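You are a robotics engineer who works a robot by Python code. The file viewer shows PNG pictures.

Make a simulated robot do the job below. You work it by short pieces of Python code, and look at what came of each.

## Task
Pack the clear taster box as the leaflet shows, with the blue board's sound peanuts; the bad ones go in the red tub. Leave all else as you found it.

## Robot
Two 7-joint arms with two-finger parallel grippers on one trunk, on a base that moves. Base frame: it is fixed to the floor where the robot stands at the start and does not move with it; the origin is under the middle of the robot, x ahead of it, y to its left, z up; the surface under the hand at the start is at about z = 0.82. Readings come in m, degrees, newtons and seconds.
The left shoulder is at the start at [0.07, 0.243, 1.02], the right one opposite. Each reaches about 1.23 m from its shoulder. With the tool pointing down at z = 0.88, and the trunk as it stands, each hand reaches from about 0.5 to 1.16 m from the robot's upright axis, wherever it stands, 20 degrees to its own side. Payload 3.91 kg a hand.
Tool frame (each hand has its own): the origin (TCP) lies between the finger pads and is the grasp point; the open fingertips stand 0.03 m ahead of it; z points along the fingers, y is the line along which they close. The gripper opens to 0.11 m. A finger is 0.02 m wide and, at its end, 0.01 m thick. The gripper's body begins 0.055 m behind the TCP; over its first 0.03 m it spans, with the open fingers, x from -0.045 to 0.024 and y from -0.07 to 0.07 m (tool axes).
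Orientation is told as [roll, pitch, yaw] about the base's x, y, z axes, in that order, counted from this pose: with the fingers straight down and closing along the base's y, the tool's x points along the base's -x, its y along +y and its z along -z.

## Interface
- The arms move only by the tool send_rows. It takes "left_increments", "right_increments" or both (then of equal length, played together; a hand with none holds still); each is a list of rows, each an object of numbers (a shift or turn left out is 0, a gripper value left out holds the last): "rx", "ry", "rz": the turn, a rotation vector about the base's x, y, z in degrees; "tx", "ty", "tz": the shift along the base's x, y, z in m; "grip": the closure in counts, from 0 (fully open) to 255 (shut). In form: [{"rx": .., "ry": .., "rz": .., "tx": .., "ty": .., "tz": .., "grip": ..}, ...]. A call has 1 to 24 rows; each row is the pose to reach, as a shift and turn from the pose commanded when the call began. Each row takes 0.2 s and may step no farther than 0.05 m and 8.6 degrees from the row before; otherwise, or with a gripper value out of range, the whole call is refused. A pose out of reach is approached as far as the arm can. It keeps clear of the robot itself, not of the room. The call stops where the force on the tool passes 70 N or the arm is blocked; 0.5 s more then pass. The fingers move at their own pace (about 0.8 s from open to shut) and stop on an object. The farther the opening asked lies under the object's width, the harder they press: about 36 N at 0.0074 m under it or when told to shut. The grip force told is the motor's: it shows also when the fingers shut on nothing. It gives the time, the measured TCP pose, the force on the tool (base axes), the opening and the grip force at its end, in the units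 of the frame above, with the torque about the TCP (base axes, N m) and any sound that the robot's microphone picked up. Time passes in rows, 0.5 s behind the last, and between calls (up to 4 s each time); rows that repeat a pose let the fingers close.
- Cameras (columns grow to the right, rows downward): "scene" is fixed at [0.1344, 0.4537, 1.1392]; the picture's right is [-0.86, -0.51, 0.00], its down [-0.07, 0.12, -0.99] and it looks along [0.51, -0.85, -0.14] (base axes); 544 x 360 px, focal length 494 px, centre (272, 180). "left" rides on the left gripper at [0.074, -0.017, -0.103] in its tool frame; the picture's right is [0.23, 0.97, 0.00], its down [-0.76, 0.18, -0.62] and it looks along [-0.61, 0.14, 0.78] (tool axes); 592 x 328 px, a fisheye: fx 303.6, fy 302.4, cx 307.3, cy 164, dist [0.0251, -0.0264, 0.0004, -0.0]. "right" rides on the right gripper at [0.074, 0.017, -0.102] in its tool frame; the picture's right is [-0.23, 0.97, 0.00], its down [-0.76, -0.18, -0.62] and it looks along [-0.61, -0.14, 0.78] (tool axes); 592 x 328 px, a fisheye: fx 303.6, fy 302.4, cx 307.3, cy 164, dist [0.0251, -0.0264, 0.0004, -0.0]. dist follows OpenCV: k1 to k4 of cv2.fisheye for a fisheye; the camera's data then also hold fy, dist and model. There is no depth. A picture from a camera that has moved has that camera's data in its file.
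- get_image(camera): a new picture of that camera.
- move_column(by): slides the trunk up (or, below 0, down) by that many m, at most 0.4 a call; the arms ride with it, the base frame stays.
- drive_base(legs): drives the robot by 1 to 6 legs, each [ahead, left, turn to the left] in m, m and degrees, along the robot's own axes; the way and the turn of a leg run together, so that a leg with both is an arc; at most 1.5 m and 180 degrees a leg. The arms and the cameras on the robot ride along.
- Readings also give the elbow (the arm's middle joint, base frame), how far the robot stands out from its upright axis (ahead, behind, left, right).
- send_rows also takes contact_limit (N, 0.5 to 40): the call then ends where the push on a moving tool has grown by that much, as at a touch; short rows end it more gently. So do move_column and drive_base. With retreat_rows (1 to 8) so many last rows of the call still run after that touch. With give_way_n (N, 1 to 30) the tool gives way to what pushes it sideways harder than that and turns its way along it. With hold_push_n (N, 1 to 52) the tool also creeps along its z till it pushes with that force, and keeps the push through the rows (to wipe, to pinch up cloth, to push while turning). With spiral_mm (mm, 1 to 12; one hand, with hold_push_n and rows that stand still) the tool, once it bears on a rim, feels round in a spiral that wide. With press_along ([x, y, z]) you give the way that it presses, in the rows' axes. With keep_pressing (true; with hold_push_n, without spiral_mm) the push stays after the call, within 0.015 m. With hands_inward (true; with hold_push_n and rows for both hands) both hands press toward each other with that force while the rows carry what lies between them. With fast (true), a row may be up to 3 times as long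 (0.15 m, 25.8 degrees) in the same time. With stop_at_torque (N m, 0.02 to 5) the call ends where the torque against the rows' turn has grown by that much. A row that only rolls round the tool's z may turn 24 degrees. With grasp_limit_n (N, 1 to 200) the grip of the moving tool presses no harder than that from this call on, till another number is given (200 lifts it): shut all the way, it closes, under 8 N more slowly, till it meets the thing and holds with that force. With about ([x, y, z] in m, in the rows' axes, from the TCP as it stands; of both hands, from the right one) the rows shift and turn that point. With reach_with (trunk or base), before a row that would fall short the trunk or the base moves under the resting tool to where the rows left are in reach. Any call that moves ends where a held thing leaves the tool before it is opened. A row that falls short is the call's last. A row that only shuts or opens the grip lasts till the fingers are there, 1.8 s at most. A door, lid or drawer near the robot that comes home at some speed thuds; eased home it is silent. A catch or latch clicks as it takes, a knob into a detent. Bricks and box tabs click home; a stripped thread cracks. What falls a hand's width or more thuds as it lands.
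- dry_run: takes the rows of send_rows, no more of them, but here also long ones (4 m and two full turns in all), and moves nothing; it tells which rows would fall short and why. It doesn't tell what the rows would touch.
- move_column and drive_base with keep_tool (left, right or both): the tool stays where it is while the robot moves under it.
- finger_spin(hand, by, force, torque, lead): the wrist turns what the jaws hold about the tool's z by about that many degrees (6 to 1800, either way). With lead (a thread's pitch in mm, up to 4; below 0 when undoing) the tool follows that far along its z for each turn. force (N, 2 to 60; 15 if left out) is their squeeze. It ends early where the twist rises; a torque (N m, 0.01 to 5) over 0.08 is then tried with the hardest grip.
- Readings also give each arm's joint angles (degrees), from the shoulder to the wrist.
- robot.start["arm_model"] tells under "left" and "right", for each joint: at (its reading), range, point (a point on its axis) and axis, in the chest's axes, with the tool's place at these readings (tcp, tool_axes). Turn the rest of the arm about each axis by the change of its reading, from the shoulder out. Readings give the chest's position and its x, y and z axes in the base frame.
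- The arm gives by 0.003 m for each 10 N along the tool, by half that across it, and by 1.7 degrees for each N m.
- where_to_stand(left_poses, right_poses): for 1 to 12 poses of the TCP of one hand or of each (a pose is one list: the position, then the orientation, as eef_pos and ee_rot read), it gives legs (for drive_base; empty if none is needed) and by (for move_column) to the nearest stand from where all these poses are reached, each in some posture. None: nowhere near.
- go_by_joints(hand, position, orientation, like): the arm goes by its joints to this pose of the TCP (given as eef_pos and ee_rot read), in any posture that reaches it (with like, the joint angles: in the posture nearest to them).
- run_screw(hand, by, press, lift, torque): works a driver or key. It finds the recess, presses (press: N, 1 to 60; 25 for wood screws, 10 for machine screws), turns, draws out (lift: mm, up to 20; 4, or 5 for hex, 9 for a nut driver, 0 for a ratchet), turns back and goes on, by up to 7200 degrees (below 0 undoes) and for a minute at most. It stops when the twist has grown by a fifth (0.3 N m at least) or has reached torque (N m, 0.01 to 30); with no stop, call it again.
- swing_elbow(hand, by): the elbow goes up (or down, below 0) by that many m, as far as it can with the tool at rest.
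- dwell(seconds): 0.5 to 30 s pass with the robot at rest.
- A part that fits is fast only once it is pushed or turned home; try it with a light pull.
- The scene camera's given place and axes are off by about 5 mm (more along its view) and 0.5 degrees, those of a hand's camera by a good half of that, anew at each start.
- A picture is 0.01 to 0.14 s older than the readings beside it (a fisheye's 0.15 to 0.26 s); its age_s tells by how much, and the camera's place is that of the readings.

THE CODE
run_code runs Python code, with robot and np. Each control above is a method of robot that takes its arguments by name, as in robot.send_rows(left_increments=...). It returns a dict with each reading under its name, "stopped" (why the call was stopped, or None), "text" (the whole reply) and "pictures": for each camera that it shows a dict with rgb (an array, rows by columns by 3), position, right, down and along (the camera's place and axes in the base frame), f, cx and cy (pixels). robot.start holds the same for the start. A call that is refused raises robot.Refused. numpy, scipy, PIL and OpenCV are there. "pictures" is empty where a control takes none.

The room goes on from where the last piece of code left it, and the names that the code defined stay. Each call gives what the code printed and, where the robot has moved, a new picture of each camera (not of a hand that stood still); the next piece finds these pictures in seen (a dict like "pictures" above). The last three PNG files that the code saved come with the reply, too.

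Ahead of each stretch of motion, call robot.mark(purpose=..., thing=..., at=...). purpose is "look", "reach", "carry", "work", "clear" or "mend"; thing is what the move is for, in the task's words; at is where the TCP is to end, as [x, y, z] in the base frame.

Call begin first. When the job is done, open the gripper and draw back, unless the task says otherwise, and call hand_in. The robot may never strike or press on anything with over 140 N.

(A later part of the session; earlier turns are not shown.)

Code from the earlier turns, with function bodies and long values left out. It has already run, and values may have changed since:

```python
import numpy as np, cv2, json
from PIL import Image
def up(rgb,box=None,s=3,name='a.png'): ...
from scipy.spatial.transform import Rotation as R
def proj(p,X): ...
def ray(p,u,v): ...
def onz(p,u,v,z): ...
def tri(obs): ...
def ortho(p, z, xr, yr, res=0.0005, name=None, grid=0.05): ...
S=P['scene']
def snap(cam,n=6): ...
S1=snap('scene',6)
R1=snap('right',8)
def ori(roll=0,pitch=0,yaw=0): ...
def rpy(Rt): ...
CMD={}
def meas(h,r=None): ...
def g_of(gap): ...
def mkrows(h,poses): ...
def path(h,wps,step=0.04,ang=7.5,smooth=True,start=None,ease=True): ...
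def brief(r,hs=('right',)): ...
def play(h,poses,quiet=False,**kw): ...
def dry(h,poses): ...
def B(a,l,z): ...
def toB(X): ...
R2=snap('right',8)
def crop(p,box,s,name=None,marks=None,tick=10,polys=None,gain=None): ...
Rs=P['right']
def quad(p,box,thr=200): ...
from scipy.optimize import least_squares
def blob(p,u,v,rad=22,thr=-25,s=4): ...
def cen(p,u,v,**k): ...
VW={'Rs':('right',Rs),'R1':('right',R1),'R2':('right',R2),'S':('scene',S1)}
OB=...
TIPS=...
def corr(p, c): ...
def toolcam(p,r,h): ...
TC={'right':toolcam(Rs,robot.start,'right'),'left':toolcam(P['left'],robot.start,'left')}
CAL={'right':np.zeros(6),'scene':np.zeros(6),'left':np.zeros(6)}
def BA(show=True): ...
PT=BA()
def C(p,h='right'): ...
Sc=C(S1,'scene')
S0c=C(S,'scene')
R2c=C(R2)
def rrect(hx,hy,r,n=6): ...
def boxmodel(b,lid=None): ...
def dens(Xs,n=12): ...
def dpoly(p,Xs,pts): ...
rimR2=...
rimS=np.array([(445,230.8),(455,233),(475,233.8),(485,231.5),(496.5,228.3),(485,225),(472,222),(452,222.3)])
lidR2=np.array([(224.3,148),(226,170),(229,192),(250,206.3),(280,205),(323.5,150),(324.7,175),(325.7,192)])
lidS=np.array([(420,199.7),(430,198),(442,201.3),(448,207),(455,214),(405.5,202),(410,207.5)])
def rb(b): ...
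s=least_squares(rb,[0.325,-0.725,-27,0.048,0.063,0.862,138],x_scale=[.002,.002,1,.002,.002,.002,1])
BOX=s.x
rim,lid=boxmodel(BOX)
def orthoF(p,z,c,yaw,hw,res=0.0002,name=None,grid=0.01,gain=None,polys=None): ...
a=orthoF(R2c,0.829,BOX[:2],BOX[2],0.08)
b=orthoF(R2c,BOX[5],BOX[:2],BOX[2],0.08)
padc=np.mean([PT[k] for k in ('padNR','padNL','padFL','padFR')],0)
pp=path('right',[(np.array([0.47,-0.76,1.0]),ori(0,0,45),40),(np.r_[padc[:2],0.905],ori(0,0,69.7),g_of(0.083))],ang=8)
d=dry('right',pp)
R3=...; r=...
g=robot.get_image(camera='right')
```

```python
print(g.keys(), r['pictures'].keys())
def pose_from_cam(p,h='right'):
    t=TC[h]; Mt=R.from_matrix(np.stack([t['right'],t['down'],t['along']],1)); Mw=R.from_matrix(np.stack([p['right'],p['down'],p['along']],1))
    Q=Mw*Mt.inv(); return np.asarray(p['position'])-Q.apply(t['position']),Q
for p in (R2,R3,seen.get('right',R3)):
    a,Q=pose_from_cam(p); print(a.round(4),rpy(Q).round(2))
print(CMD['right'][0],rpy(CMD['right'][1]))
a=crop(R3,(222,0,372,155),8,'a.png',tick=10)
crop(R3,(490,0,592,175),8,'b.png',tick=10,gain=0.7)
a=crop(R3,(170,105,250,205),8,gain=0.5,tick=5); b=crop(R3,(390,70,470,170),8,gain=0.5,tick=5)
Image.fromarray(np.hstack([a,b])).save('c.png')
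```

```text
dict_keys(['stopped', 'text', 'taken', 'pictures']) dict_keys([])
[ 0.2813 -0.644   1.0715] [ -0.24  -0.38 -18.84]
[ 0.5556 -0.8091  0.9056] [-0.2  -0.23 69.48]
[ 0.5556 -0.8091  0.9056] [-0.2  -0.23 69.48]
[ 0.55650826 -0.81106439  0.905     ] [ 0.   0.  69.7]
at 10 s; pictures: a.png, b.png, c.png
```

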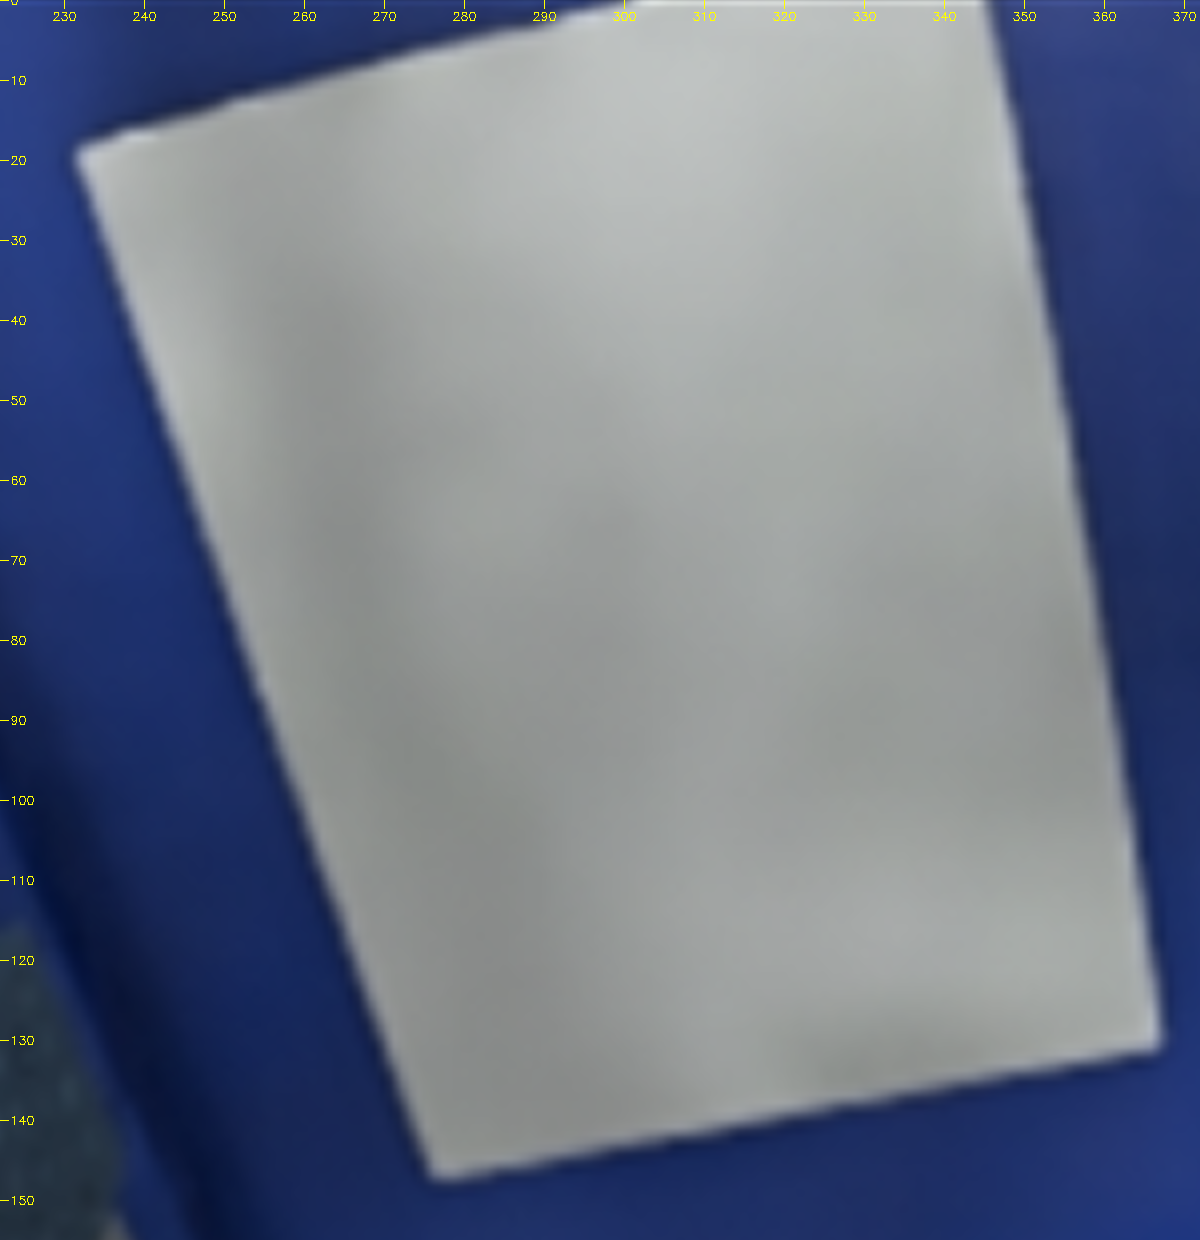

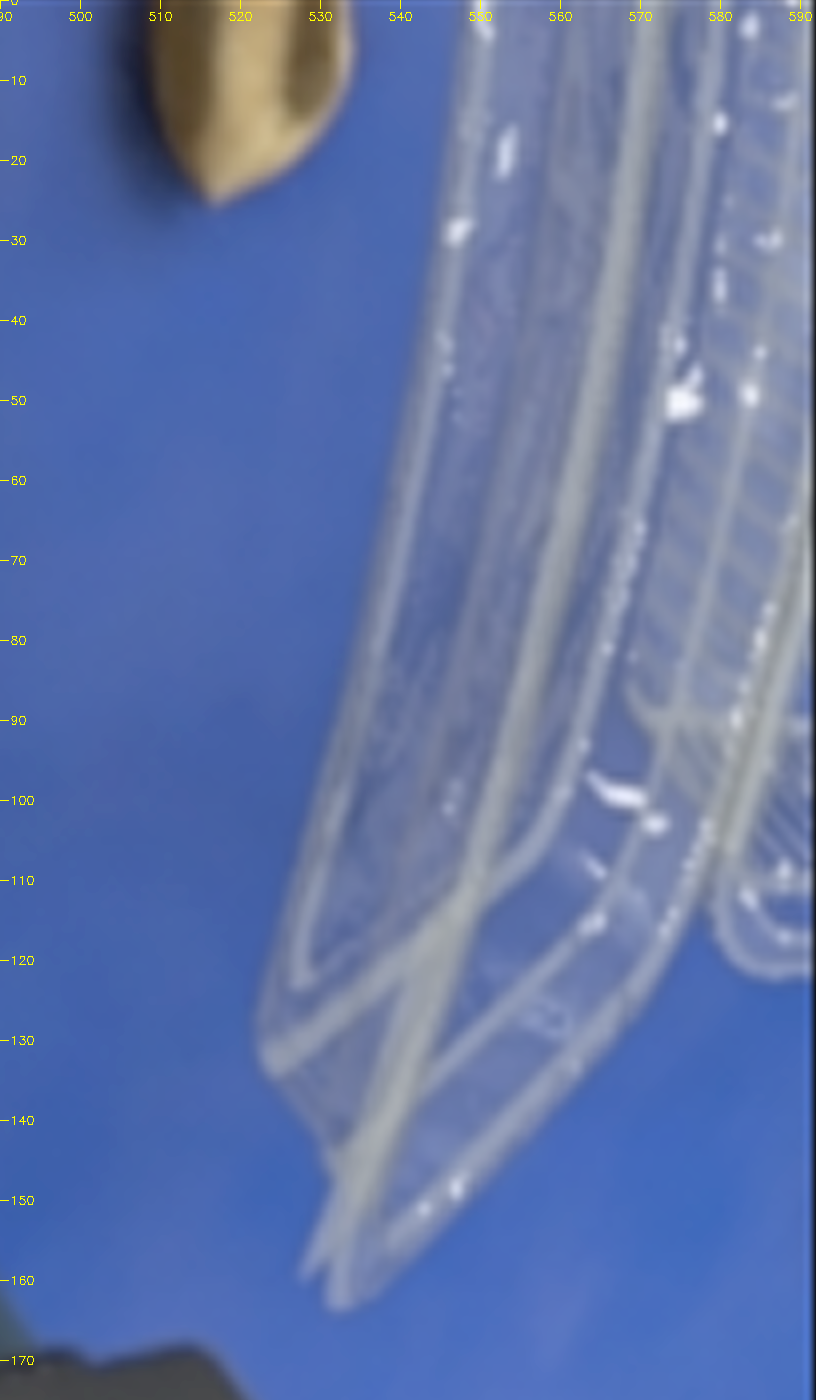

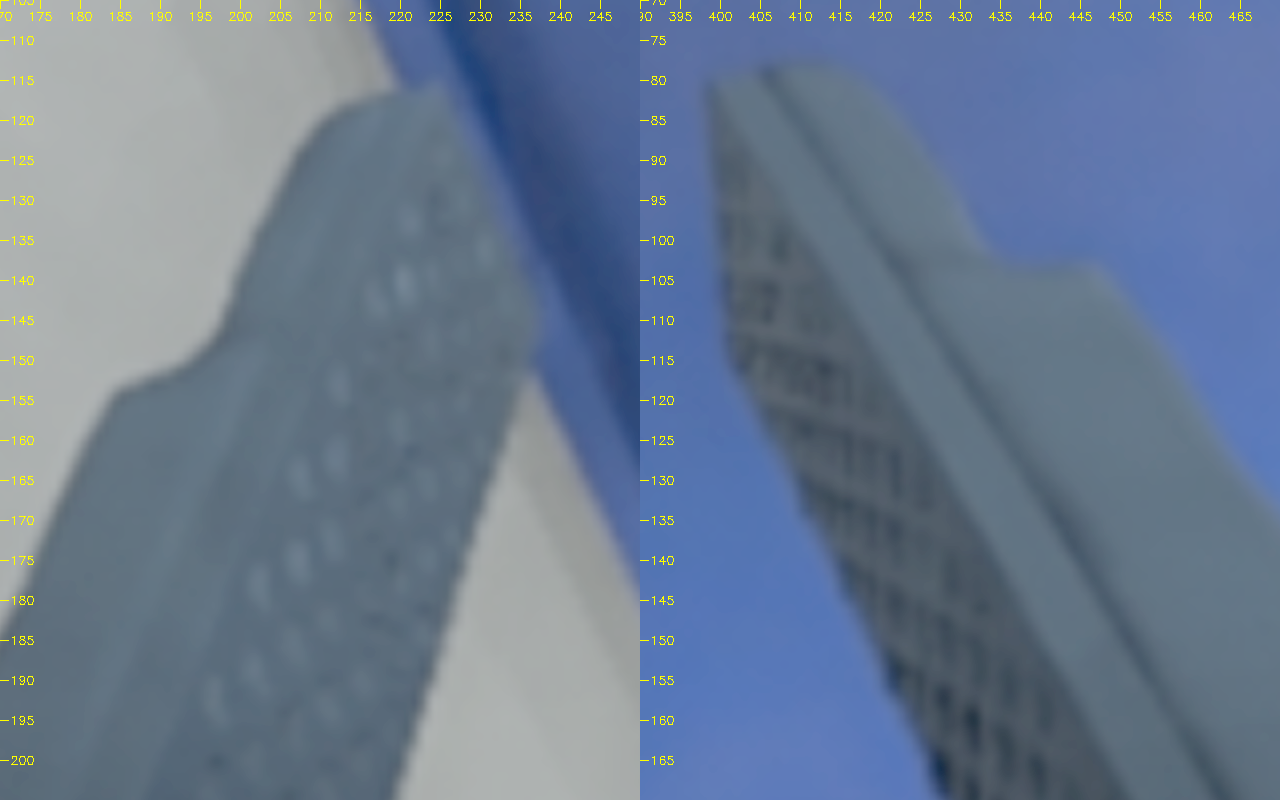

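```python
VW['R3']=('right',R3)
OB['padFR']['R3']=(231.2,18.5); OB['padFL']['R3']=(275.6,147.7); OB['padNL']['R3']=(367.4,131)
TIPS['right']+=[((0.01,-0.0415,0.03),(225.3,115.8)),((-0.01,-0.0415,0.03),(238,146)),((0.01,0.0415,0.03),(398.2,80.3)),((-0.01,0.0415,0.03),(401.2,115))]
PT=BA()
tc=C(TC['right'])
for uv in [(398.2,80.3),(406,78.5),(413,77.7),(418,80),(424,87),(433,102),(447,103),(462,125),(470,136)]:
    d=ray(tc,*uv); X=tc['position']+d*(0.01-tc['position'][0])/d[0]; print(uv,((X-[0,0.0415,0.03])*1000).round(1))
R3c=C(R3)
padc=np.mean([PT[k] for k in ('padNR','padNL','padFL','padFR')],0); print(padc)
orthoF(R3c,padc[2],padc,-20.3,0.08,name='b.png')
```

```text
padNR [ 0.5103 -0.8443  0.8267] [ 0.7573 -0.6322  0.8267] [[0.1, -0.2], [-0.3, 0.1], [-0.4, -0.1]]
padNL [ 0.5445 -0.7529  0.8269] [ 0.76   -0.5346  0.8269] [[0.5, 1.0], [-0.3, 0.5], [0.0, -0.1], [0.1, -0.1], [0.5, -0.4]]
padFL [ 0.6075 -0.7766  0.8272] [ 0.8272 -0.5365  0.8272] [[0.3, 0.4], [-0.4, 0.0], [0.2, -0.1]]
padFR [ 0.5732 -0.8672  0.8281] [ 0.8243 -0.6333  0.8281] [[0.1, 0.1], [0.2, -0.1], [0.4, -0.0], [-0.1, -0.0]]
labNR [ 0.6317 -0.4588  0.8774] [ 0.7467 -0.2281  0.8774] [[0.1, 0.1], [-0.0, 0.2], [0.4, 0.3]]
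labNL [ 0.6432 -0.418   0.8767] [ 0.7442 -0.1858  0.8767] [[0.1, 0.2], [-0.2, -0.5], [-0.3, -0.1]]
labFL [ 0.7018 -0.4344  0.8778] [ 0.805  -0.1822  0.8778] [[-0.0, -0.0], [-0.2, -0.4], [-0.6, -0.4]]
labFR [ 0.6906 -0.4751  0.8777] [ 0.8076 -0.2244  0.8777] [[-0.2, 0.2], [0.2, -0.5], [-0.1, -0.0]]
dispNLtop [ 0.6084 -0.3915  0.8748] [ 0.7027 -0.1721  0.8748] [[-0.0, 0.2], [-0.0, -0.4], [-0.0, 0.0]]
dispNRtop [ 0.5898 -0.4658  0.8753] [ 0.7093 -0.2484  0.8753] [[-0.0, 0.3], [0.2, -0.1], [0.5, 0.2]]
dispNRbot [ 0.5903 -0.4656  0.8281] [ 0.7097 -0.248   0.8281] [[0.2, -0.0], [-0.2, 0.1], [-0.0, 0.0]]
bFR [ 0.5871 -0.9144  0.8329] [ 0.8529 -0.6735  0.8329] [[-0.1, 0.1], [0.2, -0.1], [0.1, -0.1]]
bFL [ 0.8237 -0.2364  0.8335] [0.8558 0.0446 0.8335] [[-0.1, -0.1], [-0.1, -0.1]]
bNR [ 0.1929 -0.7784  0.8296] [ 0.4358 -0.6732  0.8296] [[-0.1, -0.1], [-0.3, 0.0]]
p_far1 [ 0.6782 -0.3585  0.8351] [ 0.758  -0.1181  0.8351] [[0.1, 0.2], [0.2, 0.1]]
p_far2 [ 0.6622 -0.2838  0.8346] [ 0.7185 -0.0527  0.8346] [[0.1, 0.1], [0.1, 0.1]]
p_near [ 0.3224 -0.6203  0.8347] [ 0.5068 -0.4816  0.8347] [[0.0, 0.1], [0.1, 0.1]]
p_lid [ 0.4084 -0.8008  0.8336] [ 0.6469 -0.6242  0.8336] [[0.0, 0.1], [0.1, 0.1]]
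b_green [ 0.5774 -0.3421  0.8346] [ 0.6573 -0.1355  0.8346] [[0.6, 0.2], [-0.4, 0.2], [0.3, 0.4]]
tips [[-3.1, -0.9], [-1.8, 1.3], [0.3, -0.5], [0.5, 1.7], [0.9, -1.8], [1.7, -0.4], [-4.7, -0.3], [-4.7, 0.9]]
right [-2.7 -0.4  3. ] [-0.16 -0.13 -0.04] scene [ 0.9  6.5 -0.6] [-0.15 -0.03 -0.05]
(398.2, 80.3) [10.   2.  -1.1]
(406, 78.5) [10.   6.  -0.5]
(413, 77.7) [10.   9.4 -0.8]
(418, 80) [10.  10.9 -4.1]
(424, 87) [ 10.   11.1 -12. ]
(433, 102) [ 10.   10.3 -26.1]
(447, 103) [ 10.   15.5 -28.6]
(462, 125) [ 10.   14.8 -45.1]
(470, 136) [ 10.   14.8 -52.1]
[ 0.55886559 -0.81022584  0.82720863]
at 10 s; pictures: b.png
```

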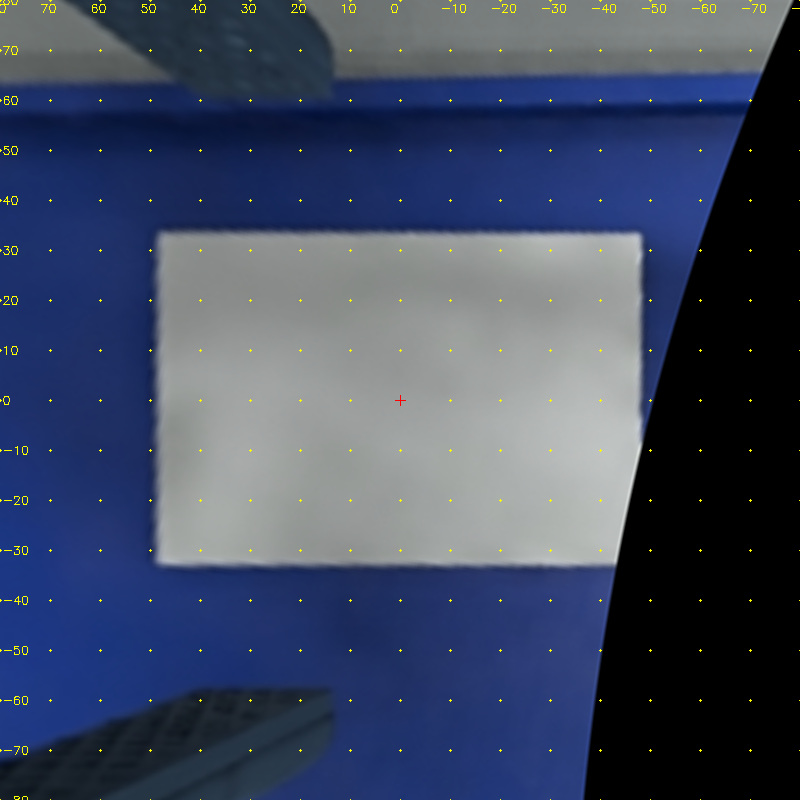

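```python
TIPS['right']=TIPS['right'][:4]
PT=BA(False); padc=np.mean([PT[k] for k in ('padNR','padNL','padFL','padFR')],0); print(padc)
CMD['right']=pose_from_cam(R3)
Qp=ori(0,0,69.6)
robot.mark(purpose="reach", thing="pad", at=[padc[0],padc[1],0.857])
r=play('right',[(np.r_[padc[:2],z],Qp,g_of(0.077)) for z in (0.892,0.876,0.868,0.866)])
r=play('right',[(np.r_[padc[:2],z],Qp,None) for z in np.arange(0.864,0.850,-0.0015)],contact_limit=2.5)
R4=snap('right',4); print(pose_from_cam(R4)[0],rpy(pose_from_cam(R4)[1]))
up(R4['rgb'],(150,0,480,200),4.5,'a.png')
```

```text
right [-3.   0.1  1.3] [-0.22 -0.11 -0.07] scene [ 1.6  5.5 -0.9] [-0.13 -0.04 -0.04]
[ 0.55883836 -0.81062292  0.82854004]
t 11.1 stopped None
right [0.5574, -0.8095, 0.8657] [-0.1, -0.3, 69.8] F [-0.8, 0.5, 0.0] gap 0.0771 gf 0.1 J [-45.0, 83.4, 31.0, 95.0, 83.8, -75.8, -68.0] elb [0.0614, -0.7787, 1.1847]
  > right joints allow a turn about the tool's z of: [240.0, -100.0]
  err mm [-1.4  1.1 -0.3]
t 12.5 stopped stopped in row 4 (right hand): the force on the tool changed by as much as was asked; the commanded pose now lies on the row's line, as far along as the tool got
right [0.5566, -0.8102, 0.8624] [-0.1, -0.3, 69.8] F [-0.4, -0.3, 0.4] gap 0.0771 gf 0.1 J [-45.0, 83.6, 30.5, 94.8, 84.0, -75.2, -68.0] elb [0.0644, -0.7819, 1.1858]
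  > right joints allow a turn about the tool's z of: [240.0, -100.0]
  > stopped in row 4 (right hand): the force on the tool changed by as much as was asked; the commanded pose now lies on the row's line, as far along as the tool got
[ 0.55762748 -0.81078444  0.86208703] [-0.19536481 -0.23784114 69.4389965 ]
at 13 s; pictures: scene, right, a.png
```

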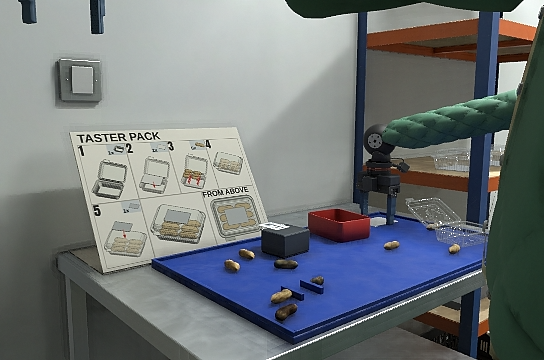

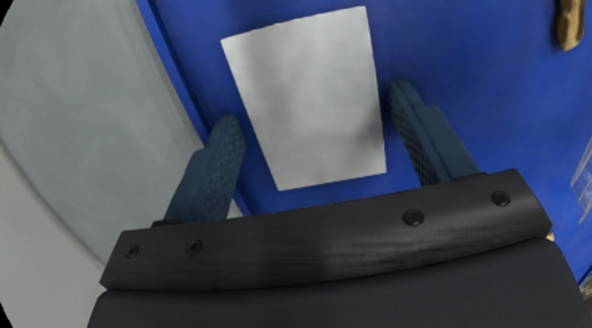

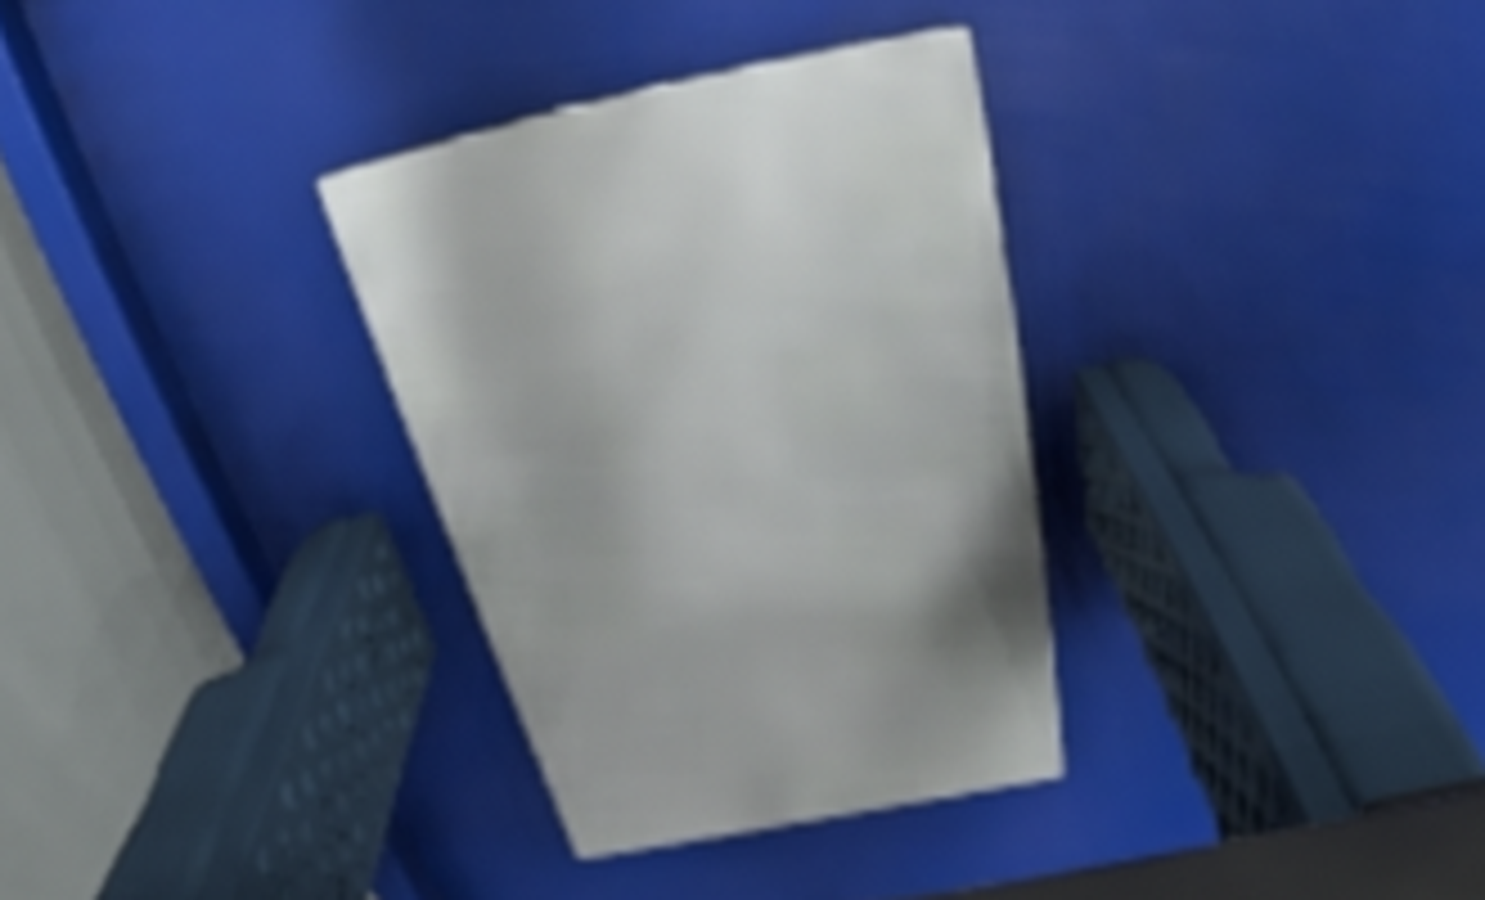

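```python
def corners(p,approx,thr=90,s=4):
    # refine a bright quad's corners by fitting its edges (in undistorted rays)
    im=p['rgb'][...,0].astype(np.float32); out=[]; N=[]
    from scipy.ndimage import map_coordinates
    A=np.array(approx,float); c=A.mean(0)
    for i in range(4):
        a,b=A[i],A[(i+1)%4]; ra,rb_=ray(p,*a),ray(p,*b); rs=[]
        for t in np.linspace(.1,.9,17):
            q=proj(p,p['position']+ra*(1-t)+rb_*t); d=(b-a)/np.linalg.norm(b-a); n=np.array([d[1],-d[0]]); n*=np.sign(n@(q-c))
            ts=np.linspace(-4,4,81); v=map_coordinates(im,[q[1]+ts*n[1],q[0]+ts*n[0]],order=1,mode='nearest')
            m=(v[:10].mean()+v[-10:].mean())/2; k=np.argmax(v<m); e=q+ts[k]*n; rs.append(ray(p,*e))
        N.append(np.linalg.svd(np.array(rs))[2][-1])
    for i in range(4):
        d=np.cross(N[i-1],N[i]); d*=np.sign(d@p['along']); out.append(tuple(proj(p,p['position']+d).round(2)))
    return out
c4=corners(R4,[(220.5,40),(365,5.5),(386.5,172.5),(278.5,191)]); print(c4)
VW['R4']=('right',R4)
for n,uv in zip(('padFR','padNR','padNL','padFL'),c4): OB[n]['R4']=uv
for k,p in (('Rs',Rs),('R1',R1)):
    cc=corners(p,[OB[n][k] for n in ('padFR','padNR','padNL','padFL')]); print(cc)
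    for n,uv in zip(('padFR','padNR','padNL','padFL'),cc): OB[n][k]=uv
PT=BA()
```

```text
[(np.float64(219.26), np.float64(39.54)), (np.float64(364.72), np.float64(4.79)), (np.float64(386.15), np.float64(172.11)), (np.float64(278.1), np.float64(190.8))]
[(np.float64(186.61), np.float64(93.86)), (np.float64(183.39), np.float64(40.61)), (np.float64(269.63), np.float64(45.11)), (np.float64(265.93), np.float64(99.98))]
[(np.float64(227.88), np.float64(42.55)), (np.float64(228.98), np.float64(7.0)), (np.float64(284.4), np.float64(10.65)), (np.float64(280.72), np.float64(46.58))]
padNR [ 0.5097 -0.8435  0.83  ] [ 0.7565 -0.6316  0.83  ] [[0.3, 0.0], [-0.1, -0.0], [-0.6, -0.3], [0.1, -0.1]]
padNL [ 0.5434 -0.7531  0.8298] [ 0.759  -0.5351  0.8298] [[0.5, 0.3], [-0.2, 0.1], [0.2, -0.3], [-0.1, 0.1], [2.4, 0.3], [-0.4, -0.5]]
padFL [ 0.6056 -0.7764  0.8302] [ 0.8254 -0.5369  0.8302] [[0.1, 0.2], [-0.3, -0.1], [3.0, 0.6], [-0.6, -0.5]]
padFR [ 0.572  -0.8668  0.8303] [ 0.823  -0.6333  0.8303] [[0.1, 0.2], [-0.2, -0.1], [0.4, 0.2], [2.6, 0.6], [-0.8, -0.3]]
labNR [ 0.6312 -0.4589  0.8796] [ 0.7462 -0.2284  0.8796] [[0.2, 0.1], [-0.1, 0.2], [0.4, 0.3]]
labNL [ 0.6427 -0.418   0.8789] [ 0.7438 -0.186   0.8789] [[0.1, 0.2], [-0.2, -0.6], [-0.3, -0.0]]
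labFL [ 0.7013 -0.4345  0.88  ] [ 0.8045 -0.1825  0.88  ] [[0.0, -0.0], [-0.3, -0.4], [-0.6, -0.3]]
labFR [ 0.69   -0.4753  0.8799] [ 0.8072 -0.2247  0.8799] [[-0.2, 0.2], [0.2, -0.5], [-0.1, -0.0]]
dispNLtop [ 0.6079 -0.3915  0.8769] [ 0.7023 -0.1722  0.8769] [[0.0, 0.2], [-0.0, -0.4], [-0.0, 0.1]]
dispNRtop [ 0.5892 -0.4658  0.8774] [ 0.7088 -0.2486  0.8774] [[0.0, 0.3], [0.1, -0.1], [0.5, 0.3]]
dispNRbot [ 0.5898 -0.4656  0.8302] [ 0.7092 -0.2483  0.8302] [[0.2, -0.0], [-0.3, 0.0], [-0.0, 0.0]]
bFR [ 0.586  -0.914   0.8356] [ 0.8517 -0.6735  0.8356] [[-0.1, 0.1], [0.2, -0.0], [0.2, 0.0]]
bFL [ 0.8233 -0.2365  0.8357] [0.8555 0.0445 0.8357] [[-0.1, -0.1], [-0.1, -0.1]]
bNR [ 0.1921 -0.7779  0.8321] [ 0.4349 -0.673   0.8321] [[-0.1, -0.1], [-0.4, 0.0]]
p_far1 [ 0.6778 -0.3585  0.8373] [ 0.7576 -0.1183  0.8373] [[0.1, 0.2], [0.2, 0.1]]
p_far2 [ 0.6618 -0.2837  0.8368] [ 0.7181 -0.0528  0.8368] [[0.0, 0.1], [0.1, 0.0]]
p_near [ 0.3216 -0.6202  0.8369] [ 0.506  -0.4817  0.8369] [[0.1, 0.1], [0.2, 0.1]]
p_lid [ 0.4074 -0.8004  0.836 ] [ 0.6458 -0.6242  0.836 ] [[0.1, 0.1], [0.1, 0.1]]
b_green [ 0.5769 -0.3421  0.8368] [ 0.6568 -0.1356  0.8368] [[0.6, 0.2], [-0.4, 0.1], [0.3, 0.4]]
tips [[-0.9, -1.5], [0.1, 0.4], [-0.5, -0.6], [-0.2, 1.0]]
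right [-3.2  0.2  1. ] [-0.18 -0.11  0.03] scene [ 0.6  5.3 -1.5] [-0.09  0.01 -0.06]
at 13 s; pictures: none, as the robot has not moved
```

```python
CMD['right']=(np.array([padc[0],padc[1],0.8622]),Qp)
def hold(h,n,g=None,**kw):
    p,Q=CMD[h]; gs=g if isinstance(g,(list,tuple,np.ndarray)) else [g]*n
    return play(h,[(p,Q,gg) for gg in gs],**kw)
r=hold('right',4,hold_push_n=4)
```

```text
t 13.7 stopped None
right [0.5583, -0.8103, 0.8616] [0.1, -0.1, 70.1] F [1.8, -0.9, 5.0] gap 0.0767 gf 0.0 J [-44.9, 84.1, 30.0, 94.6, 84.2, -74.9, -68.1] elb [0.0668, -0.7787, 1.1879]
  > right joints allow a turn about the tool's z of: [240.0, -100.0]
  err mm [-0.5  0.3 -0.6]
at 14 s; pictures: scene
```

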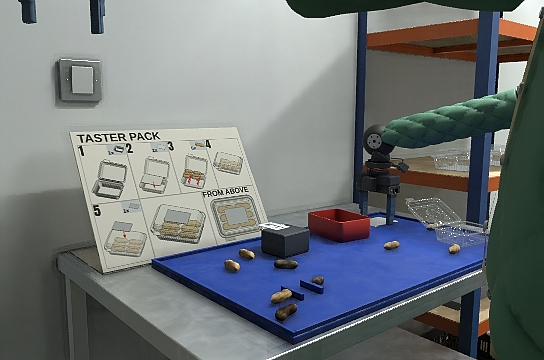

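```python
print(r['right_moment'])
robot.mark(purpose="reach", thing="pad", at=[padc[0],padc[1],0.8616])
r=hold('right',0,g=[g_of(0.070),g_of(0.064),g_of(0.058),g_of(0.058),g_of(0.058)],hold_push_n=2.5,grasp_limit_n=6)
print(r['right_moment'])
R5=snap('right',3); print(pose_from_cam(R5)[0],rpy(pose_from_cam(R5)[1]))
up(R5['rgb'],(150,0,480,200),4.5,'a.png')
S5=snap('scene',3); crop(S5,(350,180,420,240),16,'b.png')
```

```text
[0.06, 0.15, 0.03]
t 15.2 stopped None
right [0.5581, -0.8103, 0.8616] [0.1, -0.1, 70.0] F [0.5, -0.6, 3.0] gap 0.0656 gf 4.3 J [-44.9, 84.0, 30.0, 94.7, 84.1, -75.0, -68.1] elb [0.0672, -0.7803, 1.192]
  > right joints allow a turn about the tool's z of: [240.0, -100.0]
  err mm [-0.7  0.3 -0.6]
[-0.04, -0.07, 0.02]
[ 0.55822154 -0.81213221  0.86089123] [-3.16714737e-02  3.52408177e-02  6.95868048e+01]
at 15 s; pictures: scene, right, a.png, b.png
```

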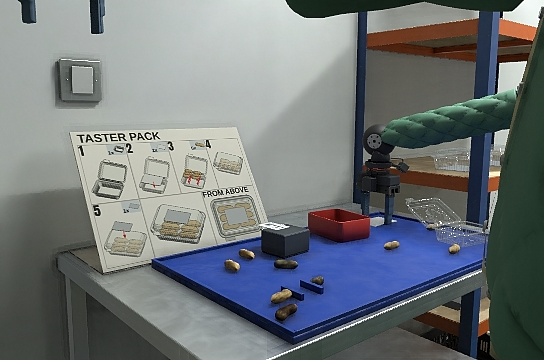

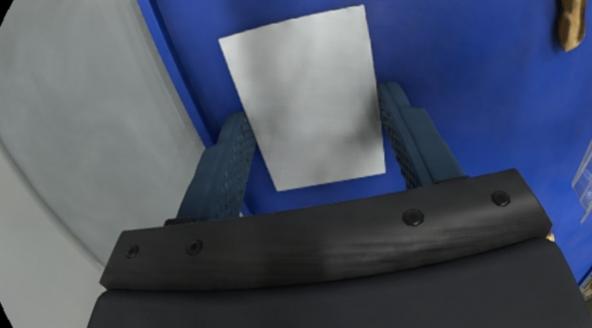

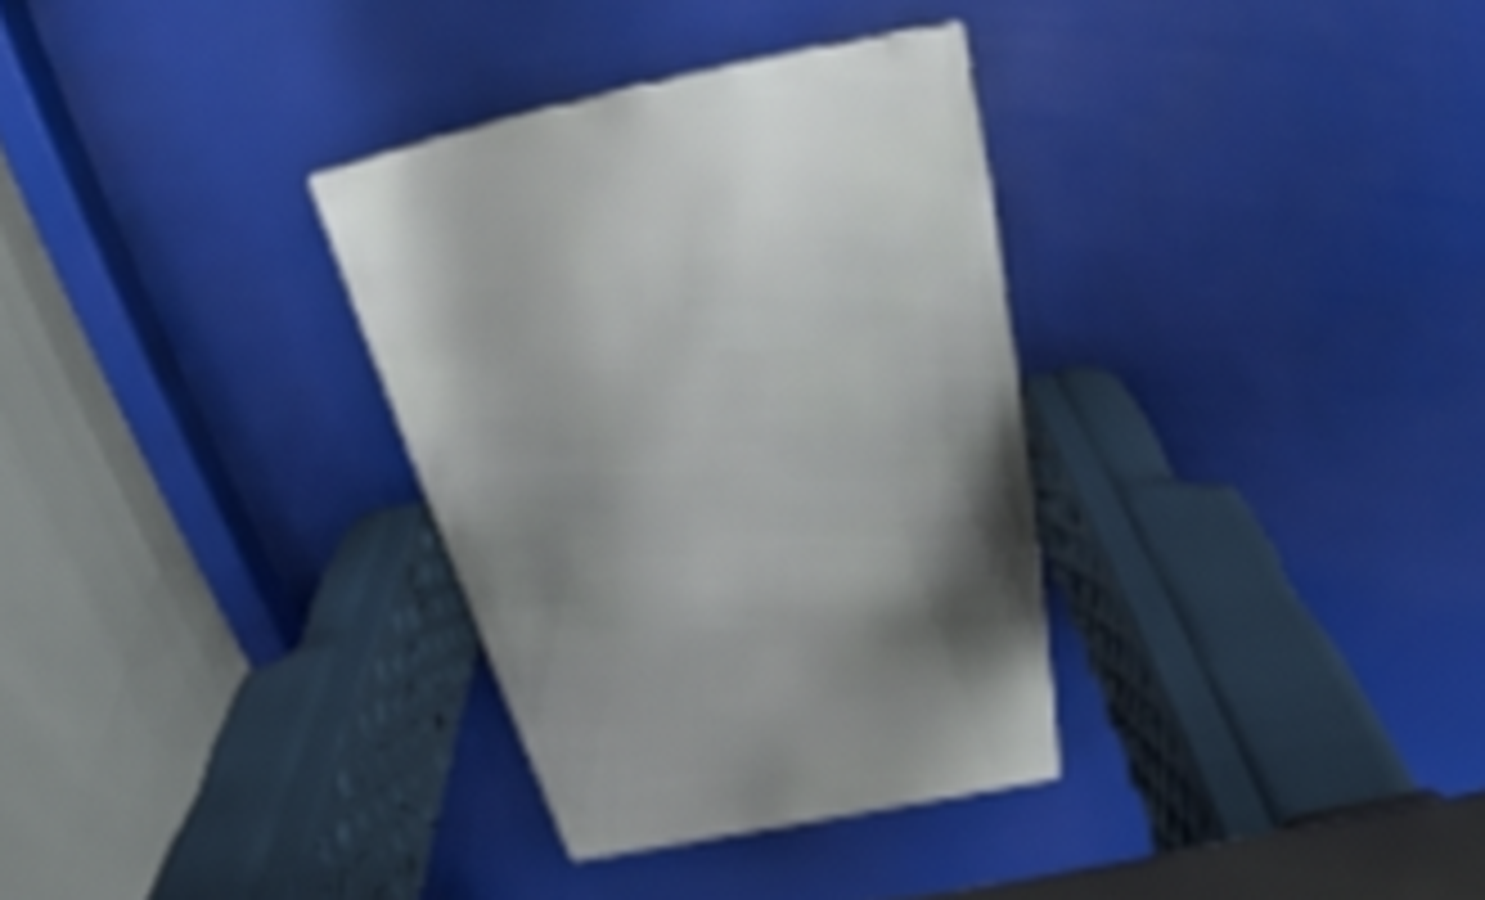

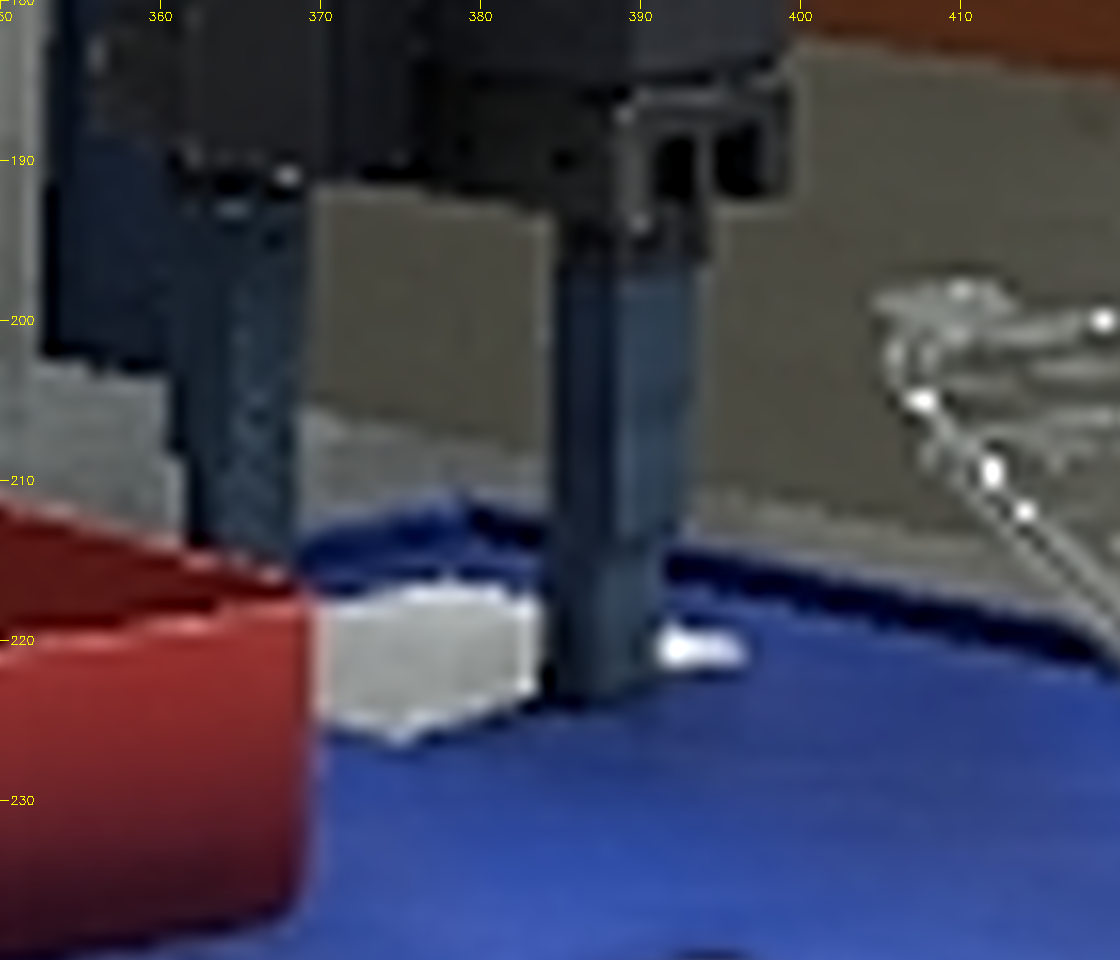

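```python
p0=np.array([0.5583,-0.8108,0.8608]); CMD['right']=(p0,Qp)
robot.mark(purpose="carry", thing="pad", at=[0.3225,-0.7312,0.895])
r=play('right',[(p0+[0,0,dz],Qp,None) for dz in (0.004,0.014,0.032,0.05)])
R6=snap('right',2); print(pose_from_cam(R6)[0])
S5=snap('scene',3); crop(S5,(350,170,420,240),14,'b.png')
```

```text
t 16.5 stopped None
right [0.5559, -0.8103, 0.9125] [0.2, -0.1, 70.0] F [0.5, -0.5, 0.6] gap 0.0656 gf 3.7 J [-42.0, 81.1, 35.2, 96.6, 82.3, -83.3, -68.4] elb [0.05, -0.7761, 1.172]
  > right joints allow a turn about the tool's z of: [240.0, -100.0]
  err mm [-2.4  0.5  1.7]
[ 0.55541882 -0.81060915  0.91212366]
at 16 s; pictures: scene, right, b.png
```

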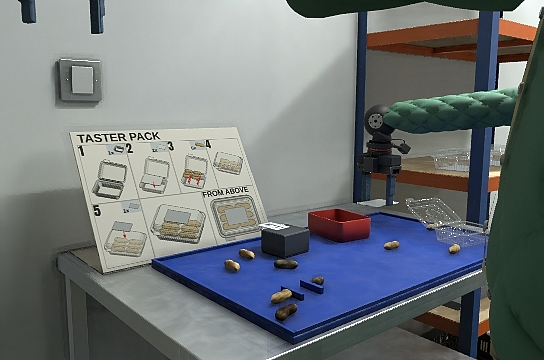

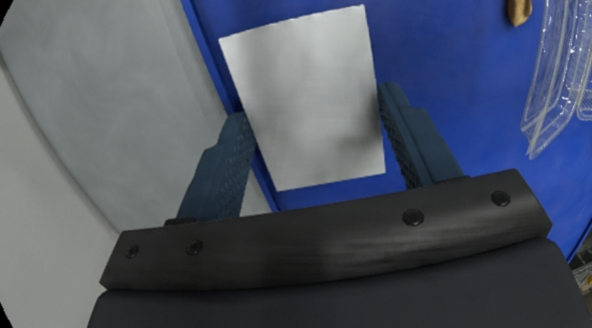

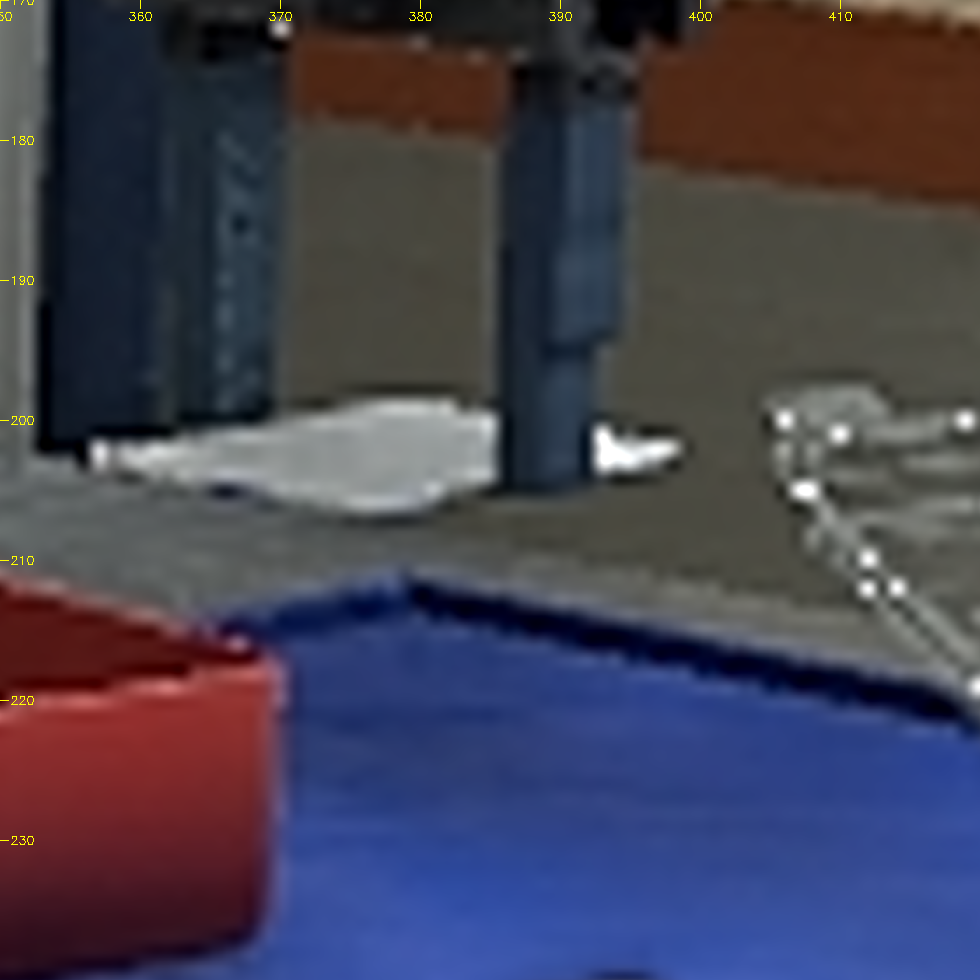

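```python
Sc=C(S1,'scene'); S0c=C(S,'scene'); R2c=C(R2); R1c=C(R1); Rsc=C(Rs)
s=least_squares(rb,BOX,x_scale=[.002,.002,1,.002,.002,.002,1]); BOX=s.x; print(BOX.round(4))
def BX(a,l,z,b=None):
    b=BOX if b is None else b
    c,s_=np.cos(np.radians(b[2])),np.sin(np.radians(b[2])); return np.array([b[0]+a*c-l*s_,b[1]+a*s_+l*c,z])
def toBX(X,b=None):
    b=BOX if b is None else b
    c,s_=np.cos(np.radians(b[2])),np.sin(np.radians(b[2])); d=np.asarray(X)[:2]-b[:2]; return np.array([d[0]*c+d[1]*s_,-d[0]*s_+d[1]*c,X[2]])
Qb=ori(0,0,BOX[2]+90)
CMD['right']=(np.array([0.5565,-0.8106,0.9115]),Qp)
pp=path('right',[(np.array([0.535,-0.805,0.962]),ori(0,0,69)),(BX(0.085,0,0.962),ori(0,0,64)),(BX(0,0,0.935),Qb),(BX(0,0,0.910),Qb)],step=0.032)
print(len(pp)); d=dry('right',pp)
if 'every row' in d['text']:
    r=play('right',pp+[pp[-1]])
    R7=snap('right',3); R7=snap('right',5); print(pose_from_cam(R7)[0],rpy(pose_from_cam(R7)[1]))
    rim,lid=boxmodel(BOX)
    crop(C(R7),(150,0,480,200),4.5,'a.png',polys=[rim,lid],tick=20)
    S5=snap('scene',3); crop(C(S5,'scene'),(395,180,495,260),13,'b.png',polys=[rim])
```

```text
[ 3.228000e-01 -7.310000e-01 -2.757870e+01  4.810000e-02  6.320000e-02
  8.592000e-01  1.533543e+02]
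11
every row is in reach
t 19.1 stopped None
right [0.3229, -0.7296, 0.9095] [0.1, 0.1, 63.0] F [0.3, 0.1, -1.0] gap 0.0656 gf 4.1 J [-51.3, 49.4, 57.1, 123.6, 68.5, -101.6, -65.1] elb [-0.1726, -0.6735, 1.0164]
  > right joints allow a turn about the tool's z of: [240.0, -110.0]
  err mm [ 0.1  1.4 -0.5]
[ 0.32417301 -0.73024968  0.90918773] [ 0.09717078  0.08650029 62.79724763]
at 19 s; pictures: scene, right, a.png, b.png
```

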